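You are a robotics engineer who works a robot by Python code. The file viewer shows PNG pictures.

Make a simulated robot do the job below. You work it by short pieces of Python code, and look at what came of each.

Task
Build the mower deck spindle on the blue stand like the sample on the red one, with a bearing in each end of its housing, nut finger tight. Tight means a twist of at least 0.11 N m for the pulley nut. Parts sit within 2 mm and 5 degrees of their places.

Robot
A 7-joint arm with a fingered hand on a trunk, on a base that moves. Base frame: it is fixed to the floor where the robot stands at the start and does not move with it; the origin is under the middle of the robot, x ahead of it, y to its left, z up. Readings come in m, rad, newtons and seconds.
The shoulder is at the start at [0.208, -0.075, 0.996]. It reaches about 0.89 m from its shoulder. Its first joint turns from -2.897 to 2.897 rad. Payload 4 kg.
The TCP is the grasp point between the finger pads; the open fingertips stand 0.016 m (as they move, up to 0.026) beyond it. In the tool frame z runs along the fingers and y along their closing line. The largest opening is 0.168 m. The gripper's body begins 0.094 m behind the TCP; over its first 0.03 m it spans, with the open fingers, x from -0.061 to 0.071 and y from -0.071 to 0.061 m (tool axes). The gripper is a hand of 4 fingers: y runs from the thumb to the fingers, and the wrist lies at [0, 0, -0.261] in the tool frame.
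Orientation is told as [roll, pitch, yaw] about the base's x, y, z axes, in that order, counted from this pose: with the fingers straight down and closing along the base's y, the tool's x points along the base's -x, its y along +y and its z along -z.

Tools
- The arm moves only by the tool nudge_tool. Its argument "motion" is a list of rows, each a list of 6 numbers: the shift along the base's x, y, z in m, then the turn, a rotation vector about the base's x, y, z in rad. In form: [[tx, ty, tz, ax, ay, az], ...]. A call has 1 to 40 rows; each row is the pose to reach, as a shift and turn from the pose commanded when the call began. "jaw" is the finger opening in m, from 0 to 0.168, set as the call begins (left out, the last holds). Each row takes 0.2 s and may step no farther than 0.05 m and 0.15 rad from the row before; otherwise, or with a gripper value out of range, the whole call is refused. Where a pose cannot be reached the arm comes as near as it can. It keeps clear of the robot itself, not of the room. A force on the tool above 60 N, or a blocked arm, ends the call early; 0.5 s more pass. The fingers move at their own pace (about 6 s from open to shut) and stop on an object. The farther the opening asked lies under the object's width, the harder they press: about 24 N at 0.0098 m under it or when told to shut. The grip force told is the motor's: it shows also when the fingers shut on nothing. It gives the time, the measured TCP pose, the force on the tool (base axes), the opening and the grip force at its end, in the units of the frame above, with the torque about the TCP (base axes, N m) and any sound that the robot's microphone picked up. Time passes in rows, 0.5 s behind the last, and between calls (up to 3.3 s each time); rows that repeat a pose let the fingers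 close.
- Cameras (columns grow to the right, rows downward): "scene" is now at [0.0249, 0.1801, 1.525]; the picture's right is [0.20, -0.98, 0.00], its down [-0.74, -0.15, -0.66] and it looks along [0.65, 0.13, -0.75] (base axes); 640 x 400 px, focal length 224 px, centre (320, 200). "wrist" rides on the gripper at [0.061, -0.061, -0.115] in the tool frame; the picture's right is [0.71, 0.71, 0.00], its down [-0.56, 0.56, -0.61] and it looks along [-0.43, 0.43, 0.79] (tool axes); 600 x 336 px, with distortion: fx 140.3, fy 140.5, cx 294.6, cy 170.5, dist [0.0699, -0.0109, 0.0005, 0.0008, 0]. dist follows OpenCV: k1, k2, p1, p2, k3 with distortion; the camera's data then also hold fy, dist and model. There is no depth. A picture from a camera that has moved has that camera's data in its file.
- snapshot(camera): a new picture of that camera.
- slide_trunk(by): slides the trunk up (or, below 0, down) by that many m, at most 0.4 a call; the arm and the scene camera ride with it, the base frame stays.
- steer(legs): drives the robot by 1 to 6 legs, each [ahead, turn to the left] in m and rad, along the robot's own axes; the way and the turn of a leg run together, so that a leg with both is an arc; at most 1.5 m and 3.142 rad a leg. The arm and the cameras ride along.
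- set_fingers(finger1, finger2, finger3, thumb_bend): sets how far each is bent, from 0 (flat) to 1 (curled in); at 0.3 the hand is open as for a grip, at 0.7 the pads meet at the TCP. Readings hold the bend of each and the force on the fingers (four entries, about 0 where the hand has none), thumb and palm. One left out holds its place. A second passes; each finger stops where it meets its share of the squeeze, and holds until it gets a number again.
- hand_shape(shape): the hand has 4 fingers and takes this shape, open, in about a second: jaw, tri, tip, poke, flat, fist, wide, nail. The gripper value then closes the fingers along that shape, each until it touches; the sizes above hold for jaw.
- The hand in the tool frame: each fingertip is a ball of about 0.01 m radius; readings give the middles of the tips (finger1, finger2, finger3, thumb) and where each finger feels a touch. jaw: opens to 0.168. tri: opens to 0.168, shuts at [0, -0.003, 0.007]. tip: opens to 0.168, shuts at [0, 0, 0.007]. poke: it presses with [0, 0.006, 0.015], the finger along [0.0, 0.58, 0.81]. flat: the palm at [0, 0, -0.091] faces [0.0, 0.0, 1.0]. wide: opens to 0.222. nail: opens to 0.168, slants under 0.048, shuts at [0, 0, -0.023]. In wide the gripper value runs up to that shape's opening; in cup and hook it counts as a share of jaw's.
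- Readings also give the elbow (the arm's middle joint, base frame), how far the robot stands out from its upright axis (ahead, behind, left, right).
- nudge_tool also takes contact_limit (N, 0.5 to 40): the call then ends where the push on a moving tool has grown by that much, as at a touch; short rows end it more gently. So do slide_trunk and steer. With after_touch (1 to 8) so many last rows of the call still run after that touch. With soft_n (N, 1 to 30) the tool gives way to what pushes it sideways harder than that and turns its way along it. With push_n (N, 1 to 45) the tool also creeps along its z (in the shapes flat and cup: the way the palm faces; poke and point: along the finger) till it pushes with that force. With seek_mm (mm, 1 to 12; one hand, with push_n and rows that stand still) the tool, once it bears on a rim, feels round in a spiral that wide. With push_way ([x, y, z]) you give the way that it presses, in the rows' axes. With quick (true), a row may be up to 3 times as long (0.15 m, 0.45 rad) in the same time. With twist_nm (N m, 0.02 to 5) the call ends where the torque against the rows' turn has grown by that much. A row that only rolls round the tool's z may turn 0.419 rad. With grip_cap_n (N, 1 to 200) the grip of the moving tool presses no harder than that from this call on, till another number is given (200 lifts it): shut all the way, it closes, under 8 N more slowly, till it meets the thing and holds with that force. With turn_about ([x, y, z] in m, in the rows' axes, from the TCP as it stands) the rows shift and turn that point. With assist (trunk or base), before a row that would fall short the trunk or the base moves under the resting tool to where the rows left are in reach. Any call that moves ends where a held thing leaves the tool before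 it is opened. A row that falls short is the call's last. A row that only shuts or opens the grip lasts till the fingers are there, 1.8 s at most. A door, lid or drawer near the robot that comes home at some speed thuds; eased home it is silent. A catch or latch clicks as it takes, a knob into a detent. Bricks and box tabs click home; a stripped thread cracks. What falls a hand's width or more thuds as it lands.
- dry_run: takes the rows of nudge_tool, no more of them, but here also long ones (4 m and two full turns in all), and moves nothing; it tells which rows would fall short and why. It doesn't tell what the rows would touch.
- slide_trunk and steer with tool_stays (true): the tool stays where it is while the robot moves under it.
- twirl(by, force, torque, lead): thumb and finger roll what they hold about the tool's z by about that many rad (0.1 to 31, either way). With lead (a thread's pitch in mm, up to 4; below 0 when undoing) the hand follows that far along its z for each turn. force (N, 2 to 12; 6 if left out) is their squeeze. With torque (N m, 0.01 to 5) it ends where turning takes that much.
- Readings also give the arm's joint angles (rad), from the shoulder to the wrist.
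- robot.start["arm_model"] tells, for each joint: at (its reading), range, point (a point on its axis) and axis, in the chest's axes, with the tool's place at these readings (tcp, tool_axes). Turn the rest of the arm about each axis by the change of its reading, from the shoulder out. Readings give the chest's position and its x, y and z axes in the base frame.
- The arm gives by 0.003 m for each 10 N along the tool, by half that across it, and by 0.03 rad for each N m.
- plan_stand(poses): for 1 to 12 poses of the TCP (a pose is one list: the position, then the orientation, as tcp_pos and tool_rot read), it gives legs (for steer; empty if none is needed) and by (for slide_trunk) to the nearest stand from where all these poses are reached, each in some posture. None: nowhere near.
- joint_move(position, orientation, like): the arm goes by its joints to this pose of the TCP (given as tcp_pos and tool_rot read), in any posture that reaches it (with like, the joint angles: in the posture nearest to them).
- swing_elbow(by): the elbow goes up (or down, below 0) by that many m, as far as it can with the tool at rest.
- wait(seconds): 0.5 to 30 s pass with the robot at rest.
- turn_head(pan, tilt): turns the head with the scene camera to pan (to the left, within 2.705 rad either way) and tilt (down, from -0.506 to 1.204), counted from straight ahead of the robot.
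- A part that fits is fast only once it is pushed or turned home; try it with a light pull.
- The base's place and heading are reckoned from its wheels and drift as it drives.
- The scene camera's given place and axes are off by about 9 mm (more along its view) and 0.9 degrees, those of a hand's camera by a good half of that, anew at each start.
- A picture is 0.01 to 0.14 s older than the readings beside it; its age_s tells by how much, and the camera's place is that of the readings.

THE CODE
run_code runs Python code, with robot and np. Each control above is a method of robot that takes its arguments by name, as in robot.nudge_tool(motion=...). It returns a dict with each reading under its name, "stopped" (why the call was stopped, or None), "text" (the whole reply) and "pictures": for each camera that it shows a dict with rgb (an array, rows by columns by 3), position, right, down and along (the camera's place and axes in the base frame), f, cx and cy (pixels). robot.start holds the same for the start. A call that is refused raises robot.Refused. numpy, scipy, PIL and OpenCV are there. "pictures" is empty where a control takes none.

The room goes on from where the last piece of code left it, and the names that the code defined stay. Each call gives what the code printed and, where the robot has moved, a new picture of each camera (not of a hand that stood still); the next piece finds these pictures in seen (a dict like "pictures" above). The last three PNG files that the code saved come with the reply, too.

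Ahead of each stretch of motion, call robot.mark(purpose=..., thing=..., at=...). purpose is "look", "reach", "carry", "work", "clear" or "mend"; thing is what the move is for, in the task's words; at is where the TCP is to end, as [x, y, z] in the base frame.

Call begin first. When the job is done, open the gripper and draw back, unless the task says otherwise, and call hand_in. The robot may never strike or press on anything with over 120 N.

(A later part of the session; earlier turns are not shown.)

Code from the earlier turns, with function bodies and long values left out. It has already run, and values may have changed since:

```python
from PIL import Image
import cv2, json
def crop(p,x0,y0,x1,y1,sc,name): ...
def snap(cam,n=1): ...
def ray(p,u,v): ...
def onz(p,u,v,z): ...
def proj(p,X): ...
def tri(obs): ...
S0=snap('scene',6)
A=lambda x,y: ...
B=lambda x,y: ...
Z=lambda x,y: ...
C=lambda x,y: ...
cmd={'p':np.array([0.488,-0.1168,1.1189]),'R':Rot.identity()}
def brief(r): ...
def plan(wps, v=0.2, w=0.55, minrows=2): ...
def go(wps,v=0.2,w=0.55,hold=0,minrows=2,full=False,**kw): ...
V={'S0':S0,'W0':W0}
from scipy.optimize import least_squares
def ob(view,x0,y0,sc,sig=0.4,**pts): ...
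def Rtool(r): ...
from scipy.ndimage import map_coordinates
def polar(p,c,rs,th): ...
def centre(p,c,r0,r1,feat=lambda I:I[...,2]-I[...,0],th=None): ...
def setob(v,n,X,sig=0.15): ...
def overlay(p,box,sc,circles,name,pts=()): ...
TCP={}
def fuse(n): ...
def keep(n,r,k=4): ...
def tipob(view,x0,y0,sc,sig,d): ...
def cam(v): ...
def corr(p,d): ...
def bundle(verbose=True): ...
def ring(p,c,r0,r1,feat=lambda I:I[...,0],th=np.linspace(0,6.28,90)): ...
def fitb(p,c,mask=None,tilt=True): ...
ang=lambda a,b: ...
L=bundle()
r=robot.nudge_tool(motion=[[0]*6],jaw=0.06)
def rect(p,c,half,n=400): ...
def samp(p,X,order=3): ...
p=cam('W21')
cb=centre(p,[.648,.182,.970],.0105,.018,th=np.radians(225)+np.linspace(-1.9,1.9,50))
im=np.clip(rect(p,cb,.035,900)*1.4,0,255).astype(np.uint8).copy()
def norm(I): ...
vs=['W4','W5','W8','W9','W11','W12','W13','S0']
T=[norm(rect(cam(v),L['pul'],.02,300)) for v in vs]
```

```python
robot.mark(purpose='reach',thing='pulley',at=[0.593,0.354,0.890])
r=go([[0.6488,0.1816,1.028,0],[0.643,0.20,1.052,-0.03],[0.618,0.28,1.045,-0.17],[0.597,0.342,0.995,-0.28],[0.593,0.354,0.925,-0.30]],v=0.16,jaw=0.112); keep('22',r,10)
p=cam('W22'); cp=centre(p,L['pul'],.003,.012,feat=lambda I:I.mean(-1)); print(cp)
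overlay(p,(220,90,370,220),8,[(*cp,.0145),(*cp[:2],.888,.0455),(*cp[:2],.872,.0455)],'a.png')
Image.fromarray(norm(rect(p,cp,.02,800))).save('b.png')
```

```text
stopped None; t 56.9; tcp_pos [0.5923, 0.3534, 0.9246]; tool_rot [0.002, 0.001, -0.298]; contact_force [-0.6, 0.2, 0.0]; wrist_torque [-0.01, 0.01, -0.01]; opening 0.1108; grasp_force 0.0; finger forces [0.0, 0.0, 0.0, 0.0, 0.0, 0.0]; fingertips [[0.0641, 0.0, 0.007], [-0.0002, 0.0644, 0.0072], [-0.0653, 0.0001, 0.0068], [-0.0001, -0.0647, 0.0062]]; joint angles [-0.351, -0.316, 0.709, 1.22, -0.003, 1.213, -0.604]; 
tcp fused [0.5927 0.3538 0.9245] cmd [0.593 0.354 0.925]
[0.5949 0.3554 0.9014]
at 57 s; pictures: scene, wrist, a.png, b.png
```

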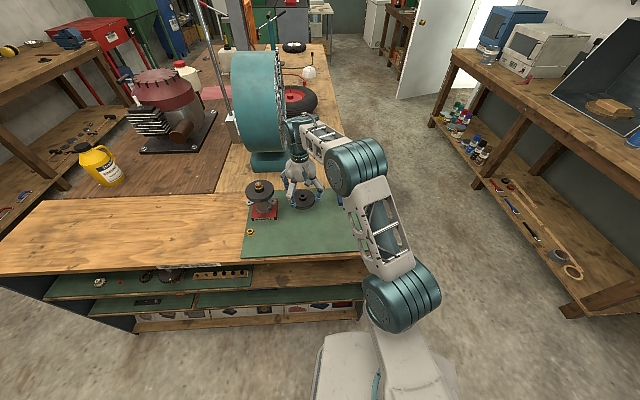

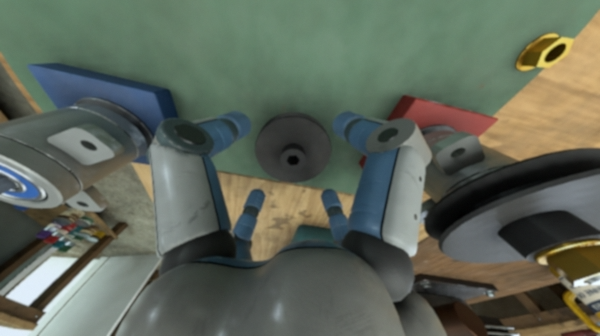

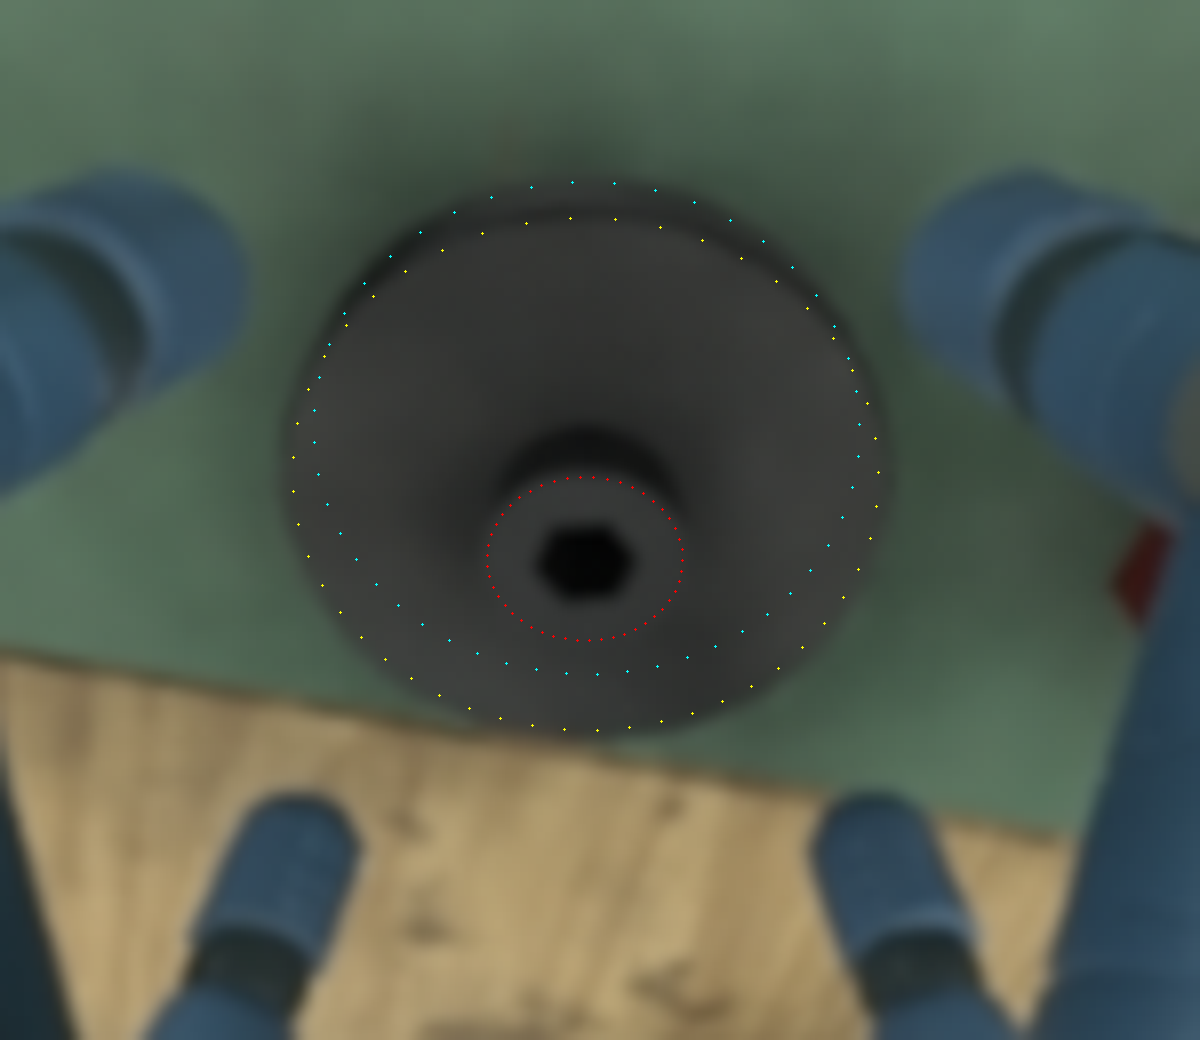

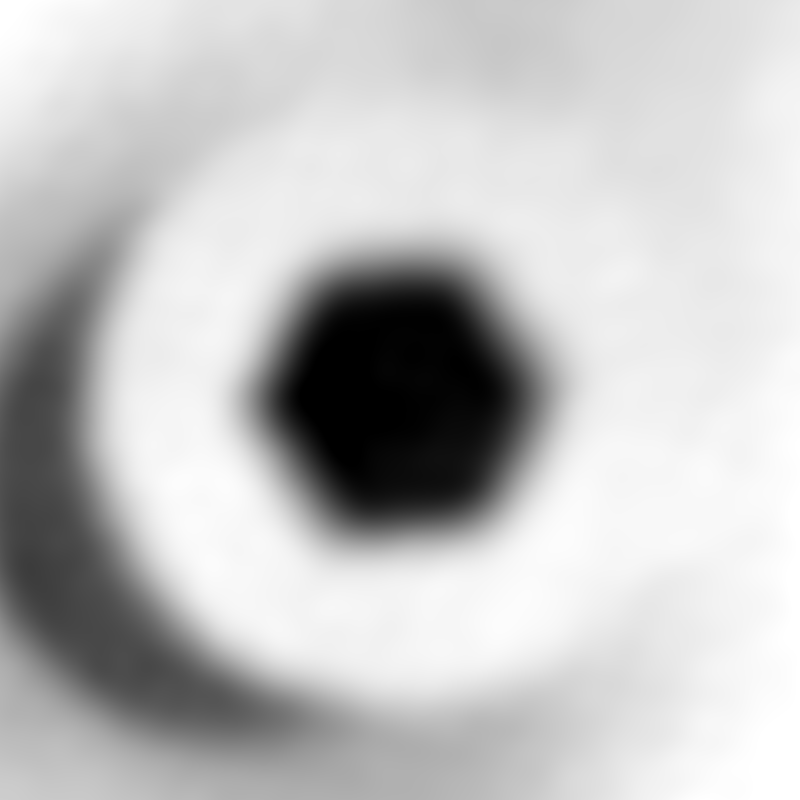

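```python
def hexang(p,c,r0=.006,r1=.0085):
    th=np.linspace(0,2*np.pi,180,endpoint=False); I=polar(p,c,np.linspace(r0,r1,12),th).mean((0,2)); z=(-I*np.exp(6j*th)).mean(); return np.degrees(np.angle(z)/6),abs(z)
print('pulley corner',hexang(p,cp))
import matplotlib; matplotlib.use('Agg'); import matplotlib.pyplot as plt
fig,ax=plt.subplots(2,3,figsize=(16,9))
for a,v in zip(ax.ravel(),['W8','W9','W10','W12','W13','W11']):
    q=cam(v); d=np.array([.6483,.1826])-q['position'][:2]; va=np.degrees(np.arctan2(-d[1],-d[0]))%360; D=np.linalg.norm(d); d/=D; t=np.array([-d[1],d[0]])
    ss=np.linspace(-.013,.013,131)
    for z0,z1 in[(.975,.982),(.984,.992)]:
        zz=np.linspace(z0,z1,12)
        X=np.stack([.6483+ss[None]*t[0]+0*zz[:,None],.1826+ss[None]*t[1]+0*zz[:,None],zz[:,None]+0*ss[None]],-1); I=samp(q,X).mean(0)
        g=np.linalg.norm(np.gradient(I,axis=0),axis=1); a.plot(ss*1e3,g); a.plot(ss*1e3,I.mean(1)/20,':')
        from scipy.signal import find_peaks
        pk=find_peaks(g,prominence=.6)[0]; print(v,round(va,1),round(D,3),[round((ss[i]+.0002*.5*(g[i-1]-g[i+1])/(g[i-1]-2*g[i]+g[i+1]))*1e3,2) for i in pk])
    a.set_title(v)
plt.savefig('a.png')
crop(V['W22'],490,10,600,100,10,'b.png');crop(V['W22'],410,130,600,336,5,'c.png')
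```

```text
pulley corner (np.float64(4.265077299822665), np.float64(1.4678980128530132))
Traceback (most recent call last):
  File "code39", line 5, in <module>
    import matplotlib; matplotlib.use('Agg'); import matplotlib.pyplot as plt
    ^^^^^^^^^^^^^^^^^
ModuleNotFoundError: No module named 'matplotlib'
at 57 s; pictures: none, as the robot has not moved
```

```python
from scipy.signal import find_peaks
T=[]
for v in ['W8','W9','W10','W12','W13','W11']:
    q=cam(v); d=np.array([.6483,.1826])-q['position'][:2]; va=np.degrees(np.arctan2(-d[1],-d[0]))%360; D=np.linalg.norm(d); d/=D; t=np.array([-d[1],d[0]])
    ss=np.linspace(-.013,.013,131)
    G=lambda zz: samp(q,np.stack([.6483+ss[None]*t[0]+0*zz[:,None],.1826+ss[None]*t[1]+0*zz[:,None],zz[:,None]+0*ss[None]],-1))
    T.append(np.clip(G(np.linspace(1.022,.952,351)),0,255).astype(np.uint8))
    for z0,z1 in[(.970,.979),(.980,.988)]:
        I=G(np.linspace(z0,z1,12)).mean(0)
        g=np.linalg.norm(np.gradient(I,axis=0),axis=1)
        pk=find_peaks(g,prominence=.6)[0]; print(v,round(va,1),round(D,3),[float(round((ss[i]+.0002*.5*(g[i-1]-g[i+1])/(g[i-1]-2*g[i]+g[i+1]))*1e3,2)) for i in pk])
Image.fromarray(np.hstack(T)).resize((131*12,702)).save('a.png')
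crop(V['W22'],490,10,600,100,10,'b.png');crop(V['W22'],410,130,600,336,5,'c.png')
```

```text
W8 223.2 0.091 [-7.46, -4.3, 4.34, 8.22]
W8 223.2 0.091 [-7.43, -4.4, 4.53, 8.18]
W9 224.1 0.09 [-8.91, -5.84, 2.82, 6.62]
W9 224.1 0.09 [-8.83, -5.83, 3.07, 6.58]
W10 223.5 0.091 [-8.03, -4.92, 3.83, 7.64]
W10 223.5 0.091 [-7.98, -4.94, 3.94, 7.63]
W12 200.8 0.214 [-4.77, 2.73, 8.92]
W12 200.8 0.214 [-5.18, 2.85, 8.91]
W13 200.9 0.214 [-5.08, 2.92, 9.15]
W13 200.9 0.214 [-4.97, 3.05, 9.11]
W11 200.9 0.214 [-6.98, -2.82]
W11 200.9 0.214 [-6.02, 0.2, 2.72]
at 57 s; pictures: a.png, b.png, c.png
```

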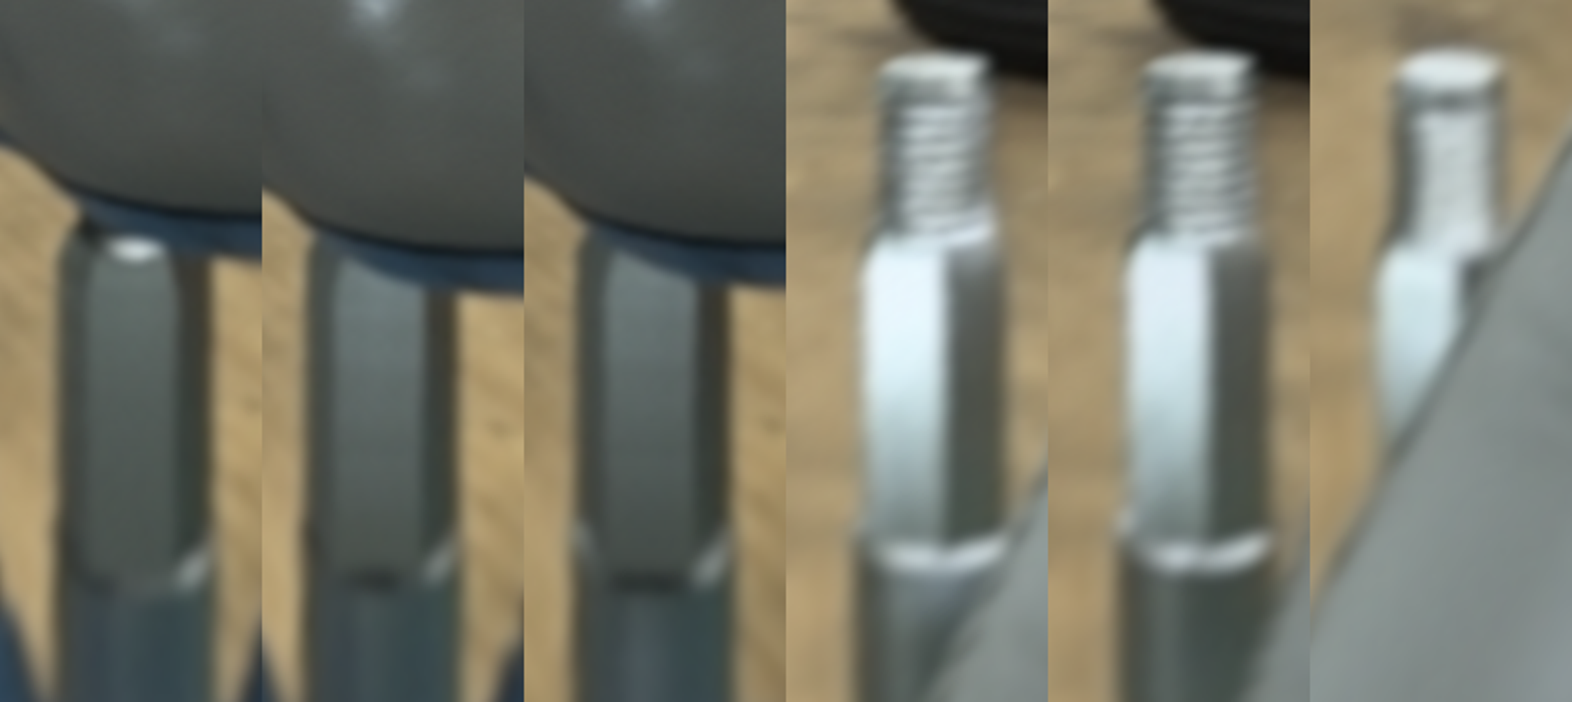

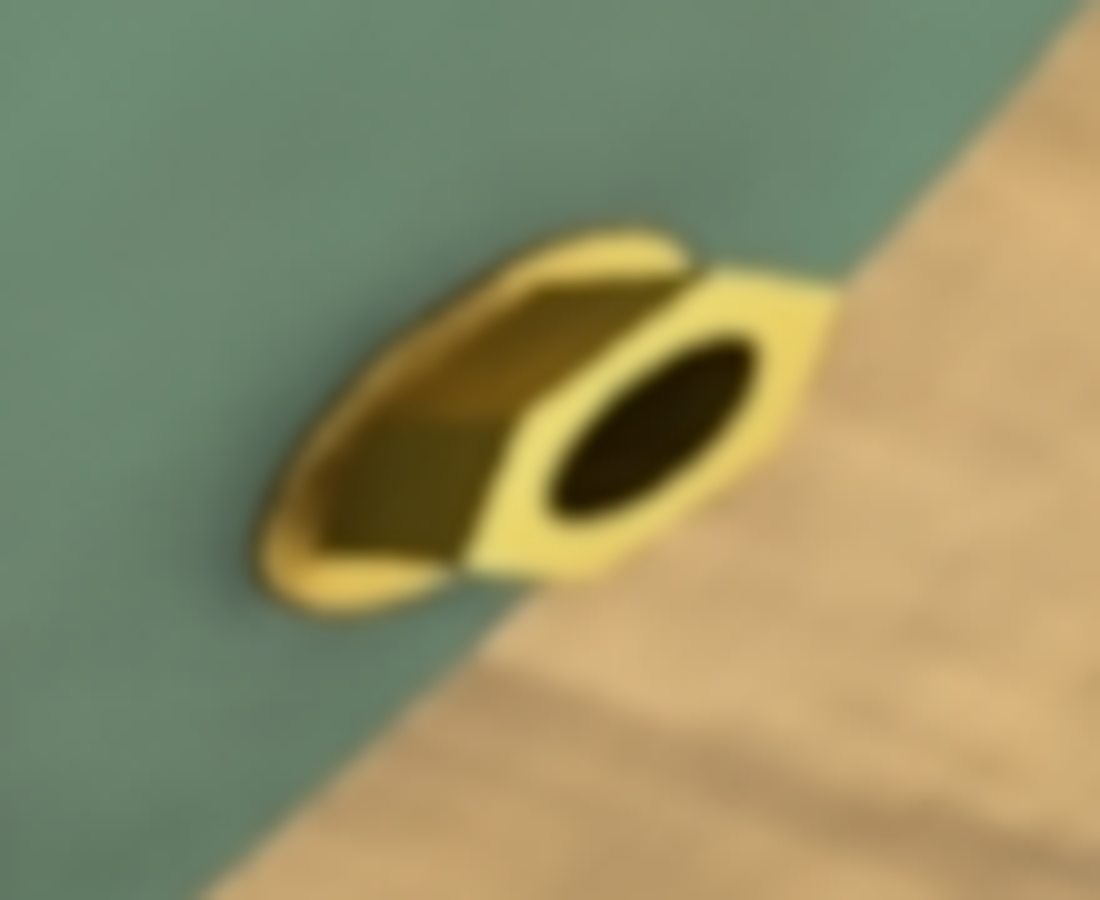

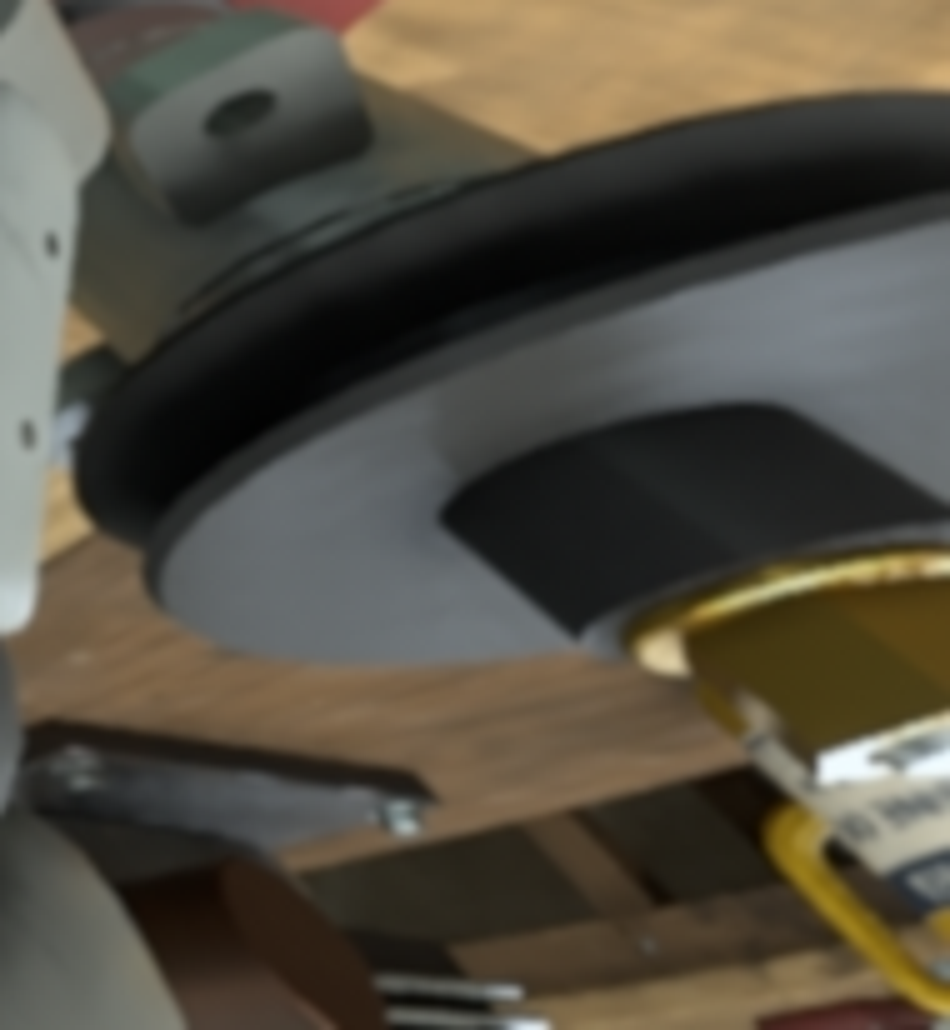

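```python
robot.mark(purpose='reach',thing='pulley',at=[0.5945,0.355,0.890])
r=go([[0.5944,0.3552,0.91,-0.30],[0.5944,0.3552,0.8908,-0.30]],v=0.03,jaw=0.106,contact_limit=3)
if r['tcp_pos'][2]<0.893:
    cmd['p']=np.array([0.5944,0.3552,r['tcp_pos'][2]+0.001 if r['stopped'] else 0.8908]);cmd['yaw']=-0.30
    r=robot.nudge_tool(motion=[[0]*6],jaw=0.0,grip_cap_n=12);print(r['text']); keep('23',r,10)
    p=cam('W23'); cp=centre(p,cp,.003,.012,feat=lambda I:I.mean(-1)); print(cp,cp-TCP['23'],hexang(p,cp))
    crop(p,220,100,370,230,8,'a.png')
```

```text
stopped None; t 59.0; tcp_pos [0.5946, 0.3555, 0.8898]; tool_rot [0.002, 0.001, -0.298]; contact_force [0.6, -0.1, -0.2]; wrist_torque [0.0, -0.02, 0.01]; opening 0.105; grasp_force 0.1; finger forces [0.1, 0.0, 0.1, 0.1, 0.1, 0.0]; fingertips [[0.0626, 0.0002, 0.0062], [0.0001, 0.0616, 0.0072], [-0.0618, 0.0006, 0.0071], [0.0003, -0.0619, 0.0061]]; joint angles [-0.346, -0.321, 0.764, 1.248, -0.002, 1.127, -0.604]; 
t: 61.3
tcp_pos: [0.5946, 0.354, 0.8892]
tool_rot: [0.002, 0.001, -0.298]
contact_force: [-0.3, 0.6, -0.3]
mean force: [0.1, -0.09, -0.15]
wrist_torque: [-0.02, -0.02, 0.02]
opening: 0.0844
grasp_force: 11.8
shape: jaw
bend: [0.5, 0.5, 0.51, 0.5]
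finger forces: [11.3, 10.8, 11.7, 0.0, 11.5, 0.0]
fingertips: [[0.0521, 0.0005, 0.0071], [-0.0003, 0.0507, 0.0071], [-0.0494, -0.0004, 0.0059], [-0.0005, -0.0521, 0.0058]]
touch: [[0.0475, 0.0001, 0.0026], [-0.0001, 0.0461, 0.0019], [-0.0451, 0.0001, 0.002], [-0.0002, -0.047, 0.0011]]
joint angles: [-0.346, -0.321, 0.763, 1.248, -0.003, 1.129, -0.604]
elbow: [0.3813, 0.1849, 1.2414]
joints allow a turn about the tool's z of: [3.84, -2.443]
trunk travel left (down, up): [-0.56, 0.03]
robot x, y, heading: [-0.0021, -0.0008, 0.003]
stands out: [0.684, 0.255, 0.443, 0.267]
chest position: [-0.0001, 0.0002, 1.0761]
chest axes: [[1.0, 0.0, -0.0002], [0.0, 1.0, -0.0002], [0.0002, 0.0002, 1.0]]
head pan, tilt: [0.199, 0.85]
tcp fused [0.5946 0.3537 0.8898] cmd [0.5944 0.3552 0.8908]
[0.5951 0.3544 0.9014] [0.0005 0.0007 0.0117] (np.float64(2.153728686603144), np.float64(1.9217226672936962))
at 61 s; pictures: scene, wrist, a.png
```

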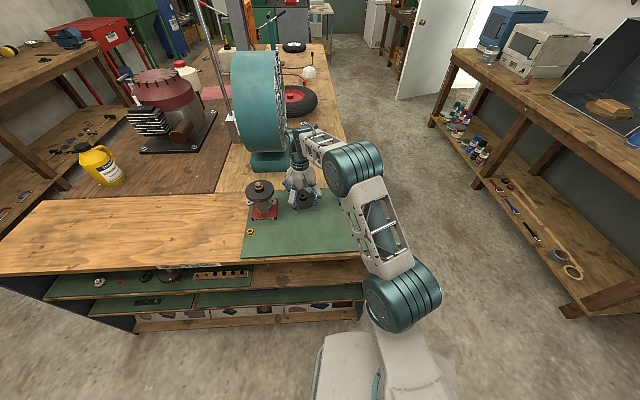

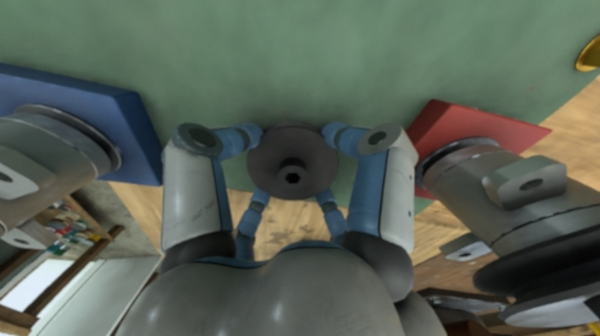

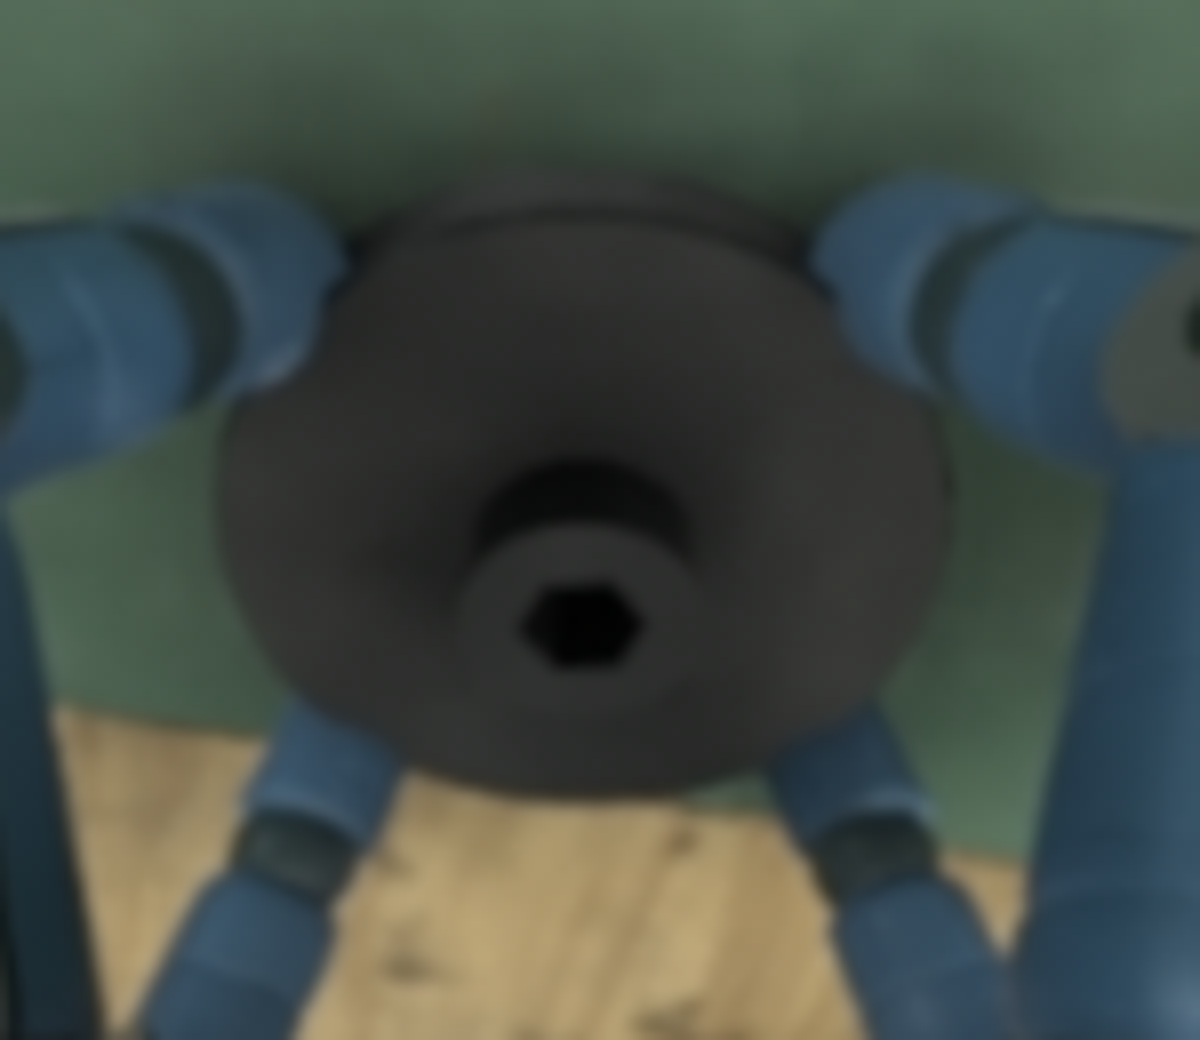

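```python
robot.mark(purpose='carry',thing='pulley',at=[0.6493,0.1829,0.988])
r=go([[0.5944,0.354,0.95,-0.30],[0.605,0.32,1.035,-0.25],[0.635,0.225,1.062,-0.12],[0.647,0.190,1.058,-0.08],[0.6493,0.1829,1.046,-0.075]],v=0.15); keep('24',r,10)
p=cam('W24'); cp=centre(p,TCP['24']+[0,0,.013],.003,.012,feat=lambda I:I.mean(-1)); print(cp,cp-TCP['24'],hexang(p,cp))
crop(p,220,80,370,230,7,'a.png');crop(V['S24'],310,120,400,215,10,'b.png')
```

```text
stopped None; t 64.3; tcp_pos [0.6494, 0.1841, 1.0459]; tool_rot [0.001, 0.005, -0.073]; contact_force [0.0, 0.9, -3.5]; wrist_torque [0.02, 0.0, -0.03]; opening 0.0844; grasp_force 11.9; finger forces [11.4, 10.6, 11.7, 0.0, 11.4, 0.0]; fingertips [[0.0521, 0.0005, 0.0071], [-0.0003, 0.0507, 0.0071], [-0.0494, -0.0004, 0.0059], [-0.0005, -0.0521, 0.0058]]; joint angles [-0.271, -0.028, 0.531, 1.087, -0.077, 1.527, -1.122]; 
tcp fused [0.6485 0.1834 1.0462] cmd [0.6493 0.1829 1.046 ]
[0.648  0.1836 1.0592] [-0.0005  0.0002  0.013 ] (np.float64(15.091823140059887), np.float64(1.9931346598942585))
at 64 s; pictures: scene, wrist, a.png, b.png
```

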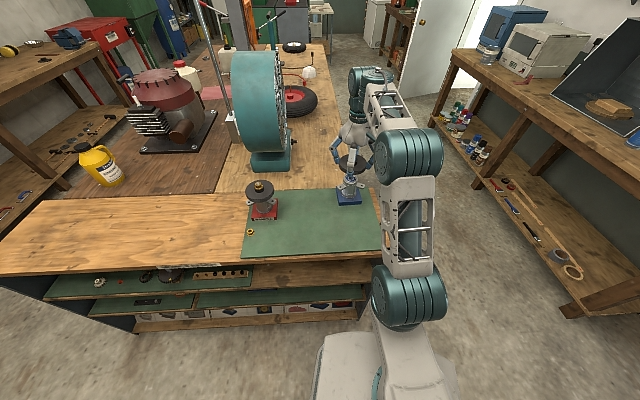

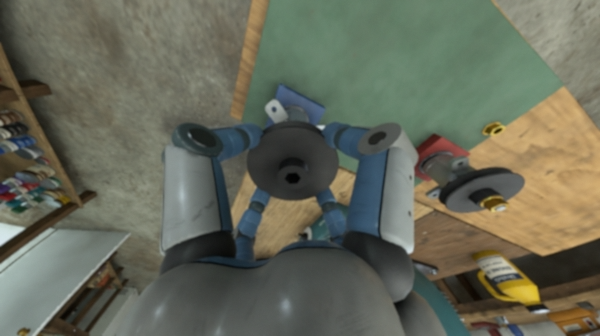

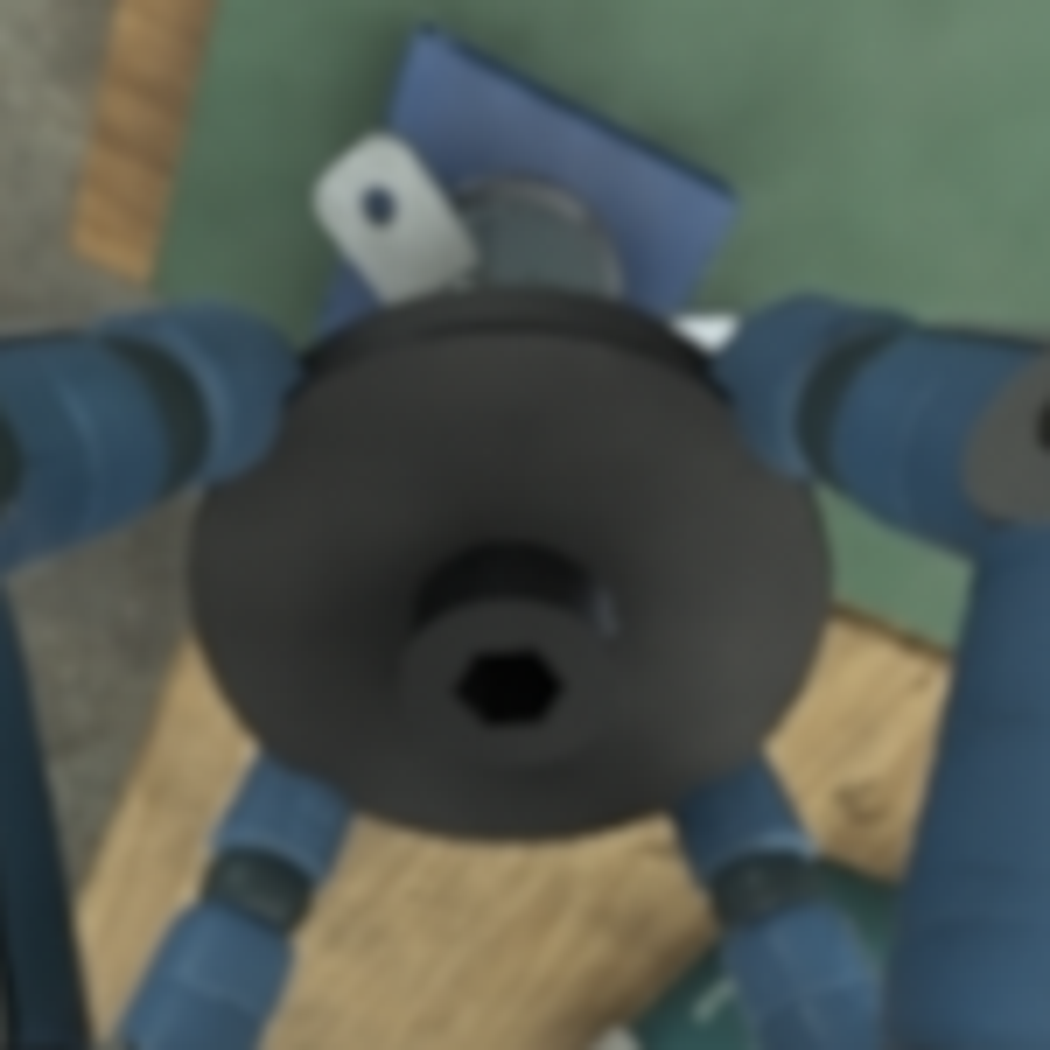

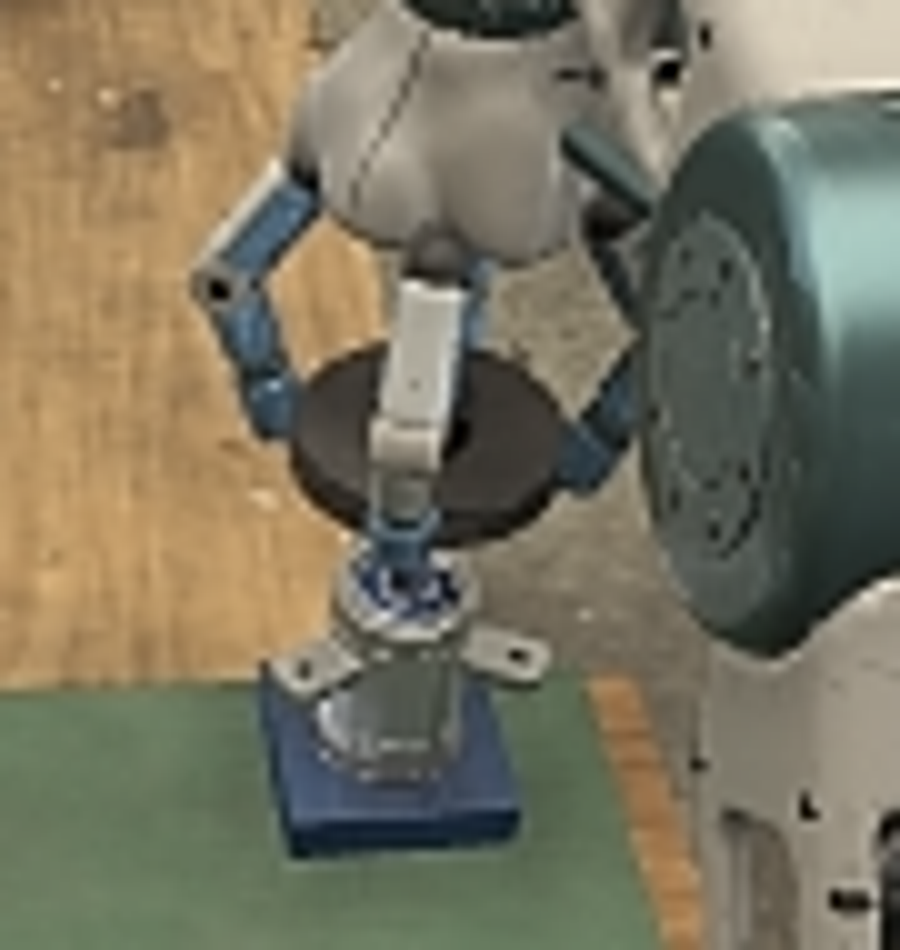

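```python
r=go([[0.6492,0.1826,1.038,-0.072],[0.6492,0.1826,0.984,-0.072]],v=0.025,contact_limit=5,full=True); keep('25',r,6)
crop(V['W25'],220,100,370,230,8,'a.png')
```

```text
t: 67.8
tcp_pos: [0.651, 0.183, 0.9898]
tool_rot: [-0.001, 0.003, -0.076]
contact_force: [-0.2, -0.8, -1.8]
wrist_torque: [0.01, 0.0, -0.03]
opening: 0.0846
grasp_force: 12.0
shape: jaw
bend: [0.5, 0.5, 0.51, 0.5]
finger forces: [11.2, 12.1, 11.5, 0.0, 11.5, 0.0]
fingertips: [[0.0519, -0.0005, 0.0057], [0.0003, 0.0511, 0.0066], [-0.0494, -0.0004, 0.0059], [-0.0005, -0.0521, 0.0058]]
touch: [[0.0482, -0.0001, 0.0013], [0.0002, 0.045, 0.0022], [-0.0457, -0.0003, 0.0029], [-0.0003, -0.047, 0.0004]]
joint angles: [-0.257, -0.058, 0.538, 1.274, -0.003, 1.333, -1.178]
elbow: [0.3787, 0.0942, 1.2793]
joints allow a turn about the tool's z of: [4.363, -1.92]
trunk travel left (down, up): [-0.56, 0.03]
robot x, y, heading: [-0.0021, -0.0008, 0.003]
stands out: [0.74, 0.255, 0.273, 0.267]
chest position: [-0.0001, 0.0002, 1.0761]
chest axes: [[1.0, -0.0001, -0.0002], [0.0001, 1.0, -0.0002], [0.0002, 0.0002, 1.0]]
head pan, tilt: [0.199, 0.85]
stopped in row 15: the force on the tool changed by as much as was asked; the commanded pose now lies on the row's line, as far along as the tool got
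tcp fused [0.6508 0.1823 0.9893] cmd [0.651  0.183  0.9898]
at 68 s; pictures: scene, wrist, a.png
```

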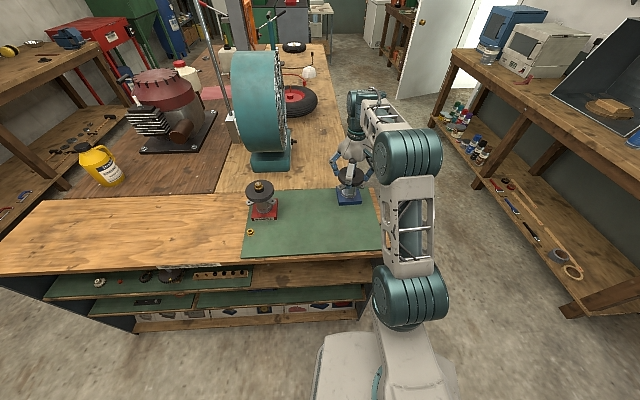

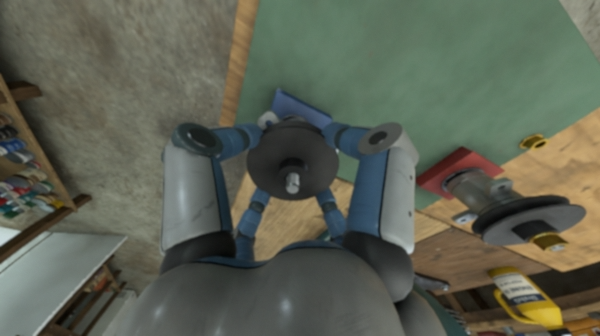

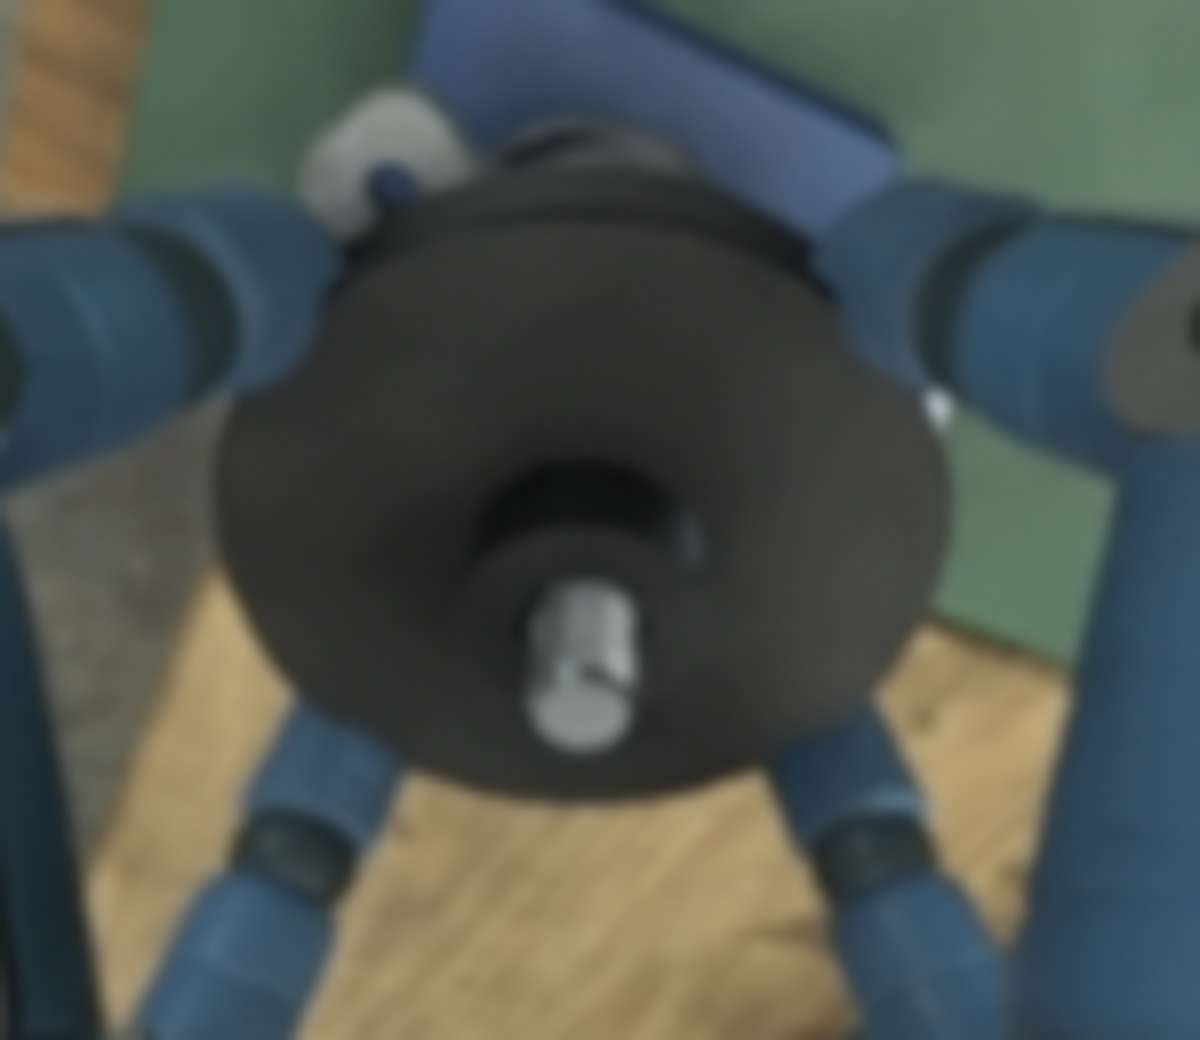

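```python
def edgepts(p,c,R,th,w=0.004,sign=None):
    rs=np.linspace(R-w,R+w,41); I=polar(p,c,rs,th); g=np.linalg.norm(np.gradient(I,axis=0),axis=2) if sign is None else sign*np.gradient(I.mean(-1),axis=0)
    r=rs[g.argmax(0)]; return proj(p,np.stack([c[0]+r*np.cos(th),c[1]+r*np.sin(th),0*r+c[2]],1))
def fitcirc(E,c,R,fix=()):
    rays=[(p['position'],np.array([ray(p,*u) for u in uv])) for p,uv in E]; x0=np.r_[c,R]
    def f(x):
        e=[]
        for o,d in rays:
            X=o+d*((x[2]-o[2])/d[:,2])[:,None]; e+=list((np.hypot(X[:,0]-x[0],X[:,1]-x[1])-x[3])/0.0005)
        return np.r_[e,[(x[i]-x0[i])*1e7 for i in fix]]
    o=least_squares(f,x0,loss='soft_l1',x_scale=1e-3); return o.x,np.median(np.abs(o.fun))*0.5
c=np.array([.518,.481,.990]);R=.047
for it in range(3):
    E=[]
    for v in ['W6','W7','W15','W19','W14','W24','W25','S0']:
        q=cam(v); a=np.arctan2(q['position'][1]-c[1],q['position'][0]-c[0]); E.append((q,edgepts(q,c,R,a+np.linspace(-2.3,2.3,40),.004)))
    x,e=fitcirc(E,c,R); c,R=x[:3],x[3]; print('sample',x,e)
SP=x
overlay(cam('W15'),(440,180,600,300),8,[SP,(*SP[:2],1.003,.0155)],'a.png')
q=cam('W25'); c=np.array([.6485,.1826,.99])
th=np.radians(np.r_[205:245:4,295:335:4,25:65:4,115:155:4]-4.)
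for it in range(2):
    x,e=fitcirc([(q,edgepts(q,c,R,th,.003))],c,R,fix=(3,)); c=x[:3]; print('mine',x,e)
overlay(q,(220,100,370,230),8,[x],'b.png')
print('tip ray',onz(q,220+581/8,100+714/8,1.0153),onz(q,220+581/8,100+714/8,1.0165))
```

```text
sample [0.518  0.4814 0.9894 0.0479] 1.0600106773054132
sample [0.5179 0.4815 0.9892 0.0479] 1.1874207645033197
sample [0.5179 0.4815 0.9891 0.0479] 1.1736670199756079
mine [0.6499 0.1824 0.989  0.0479] 0.8041873039505015
mine [0.6504 0.183  0.9886 0.0479] 0.5694549893991498
tip ray [0.6514 0.1836 1.0153] [0.6504 0.1829 1.0165]
at 68 s; pictures: a.png, b.png
```

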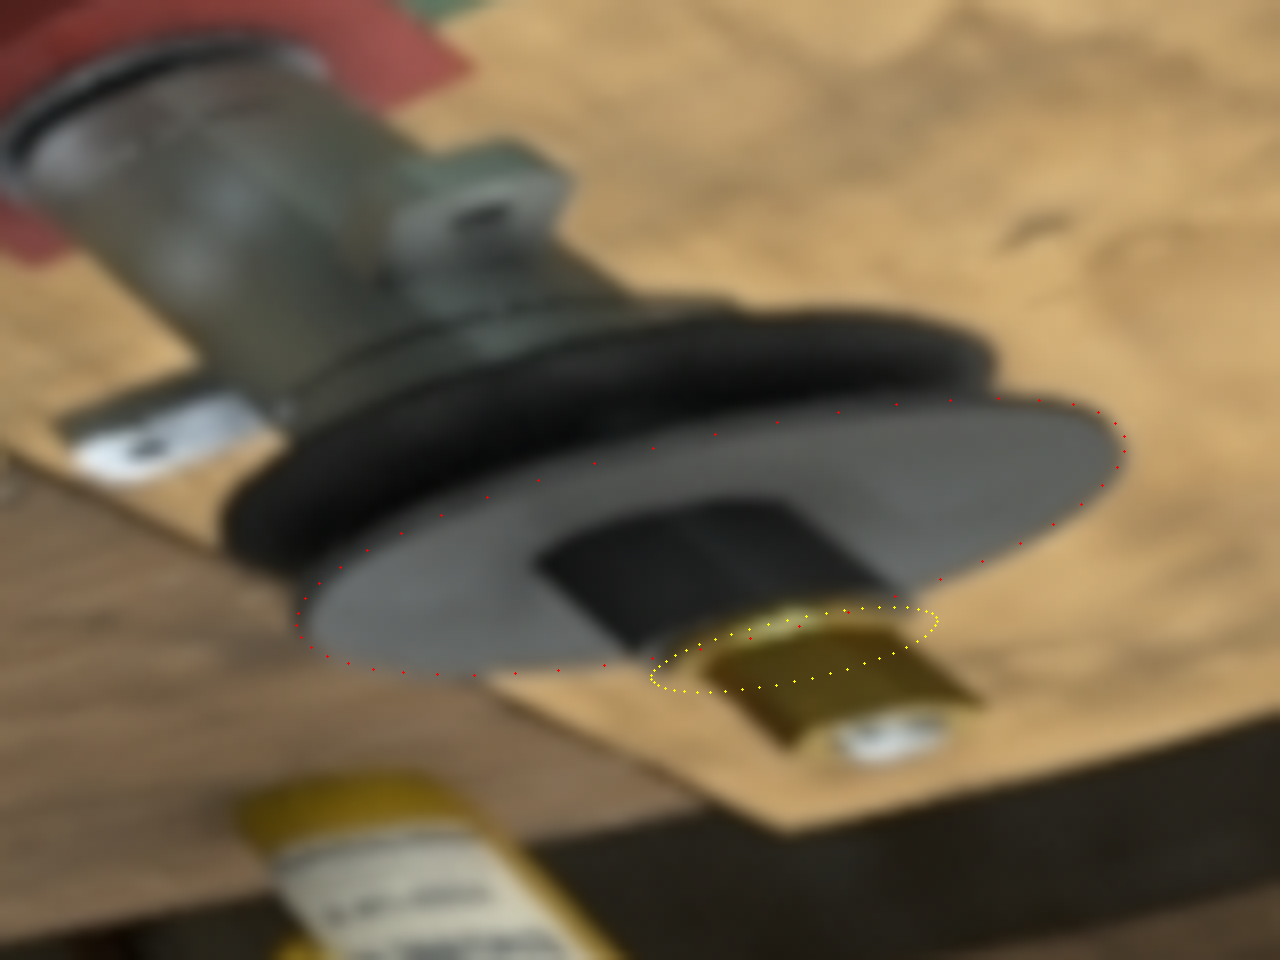

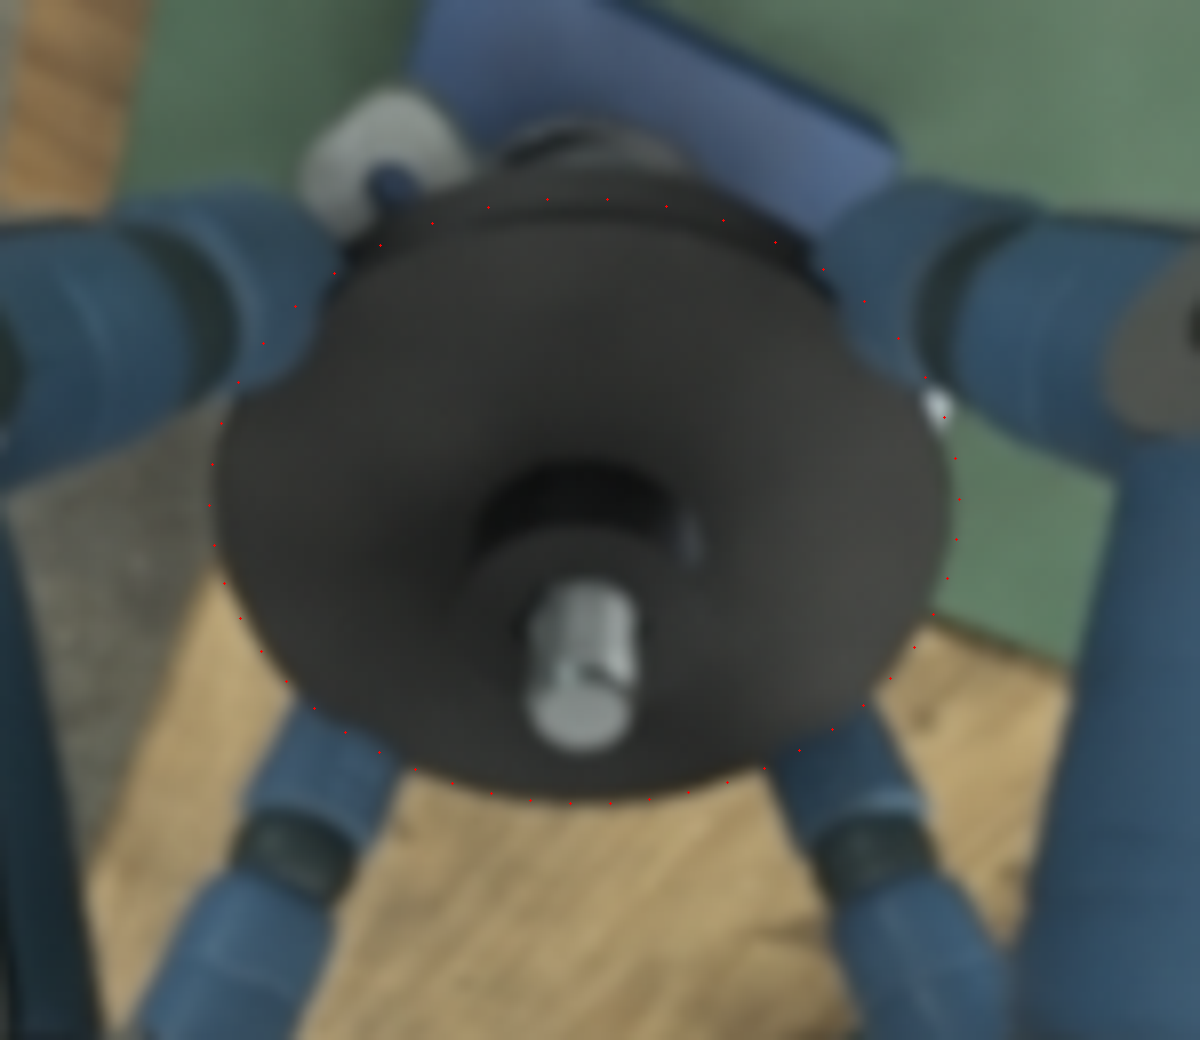

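```python
cmd['p']=np.array([0.6492,0.1826,0.9898]);cmd['yaw']=-0.072
robot.mark(purpose='clear',thing='pulley',at=[0.650,0.183,1.04])
r=robot.hand_shape(shape='tip');print(r['text']); keep('26',r,6)
crop(V['W26'],220,100,370,230,8,'a.png');crop(V['S26'],295,110,415,220,9,'b.png')
cn=centre(cam('W22'),onz(cam('W22'),555.4,52.7,.8848),.003,.0085,feat=lambda I:I.mean(-1));print(cn)
Image.fromarray(np.clip(rect(cam('W22'),cn,.02,800),0,255).astype(np.uint8)).save('c.png')
```

```text
t: 68.7
tcp_pos: [0.651, 0.1832, 0.9897]
tool_rot: [-0.001, 0.005, -0.076]
contact_force: [-0.1, 0.1, 0.9]
wrist_torque: [-0.02, 0.01, 0.0]
opening: 0.1658
grasp_force: 0.0
shape: tip
bend: [0.11, 0.32, 0.12, 0.3]
finger forces: [0.0, 0.0, 0.0, 0.1, 0.0, 0.0]
fingertips: [[0.1167, 0.0005, -0.007], [-0.0002, 0.0894, 0.0068], [-0.1161, 0.0005, -0.0057], [-0.0004, -0.0915, 0.0084]]
joint angles: [-0.257, -0.058, 0.539, 1.272, -0.003, 1.333, -1.178]
elbow: [0.3787, 0.0942, 1.2793]
trunk travel left (down, up): [-0.56, 0.03]
robot x, y, heading: [-0.0021, -0.0008, 0.003]
stands out: [0.779, 0.255, 0.284, 0.267]
chest position: [-0.0003, 0.0001, 1.0761]
chest axes: [[1.0, 0.0, 0.0], [0.0, 1.0, -0.0001], [0.0, 0.0001, 1.0]]
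head pan, tilt: [0.199, 0.85]
tcp fused [0.6507 0.1825 0.9891] cmd [0.6492 0.1826 0.9898]
[0.4168 0.4982 0.8848]
at 69 s; pictures: scene, wrist, a.png, b.png, c.png
```

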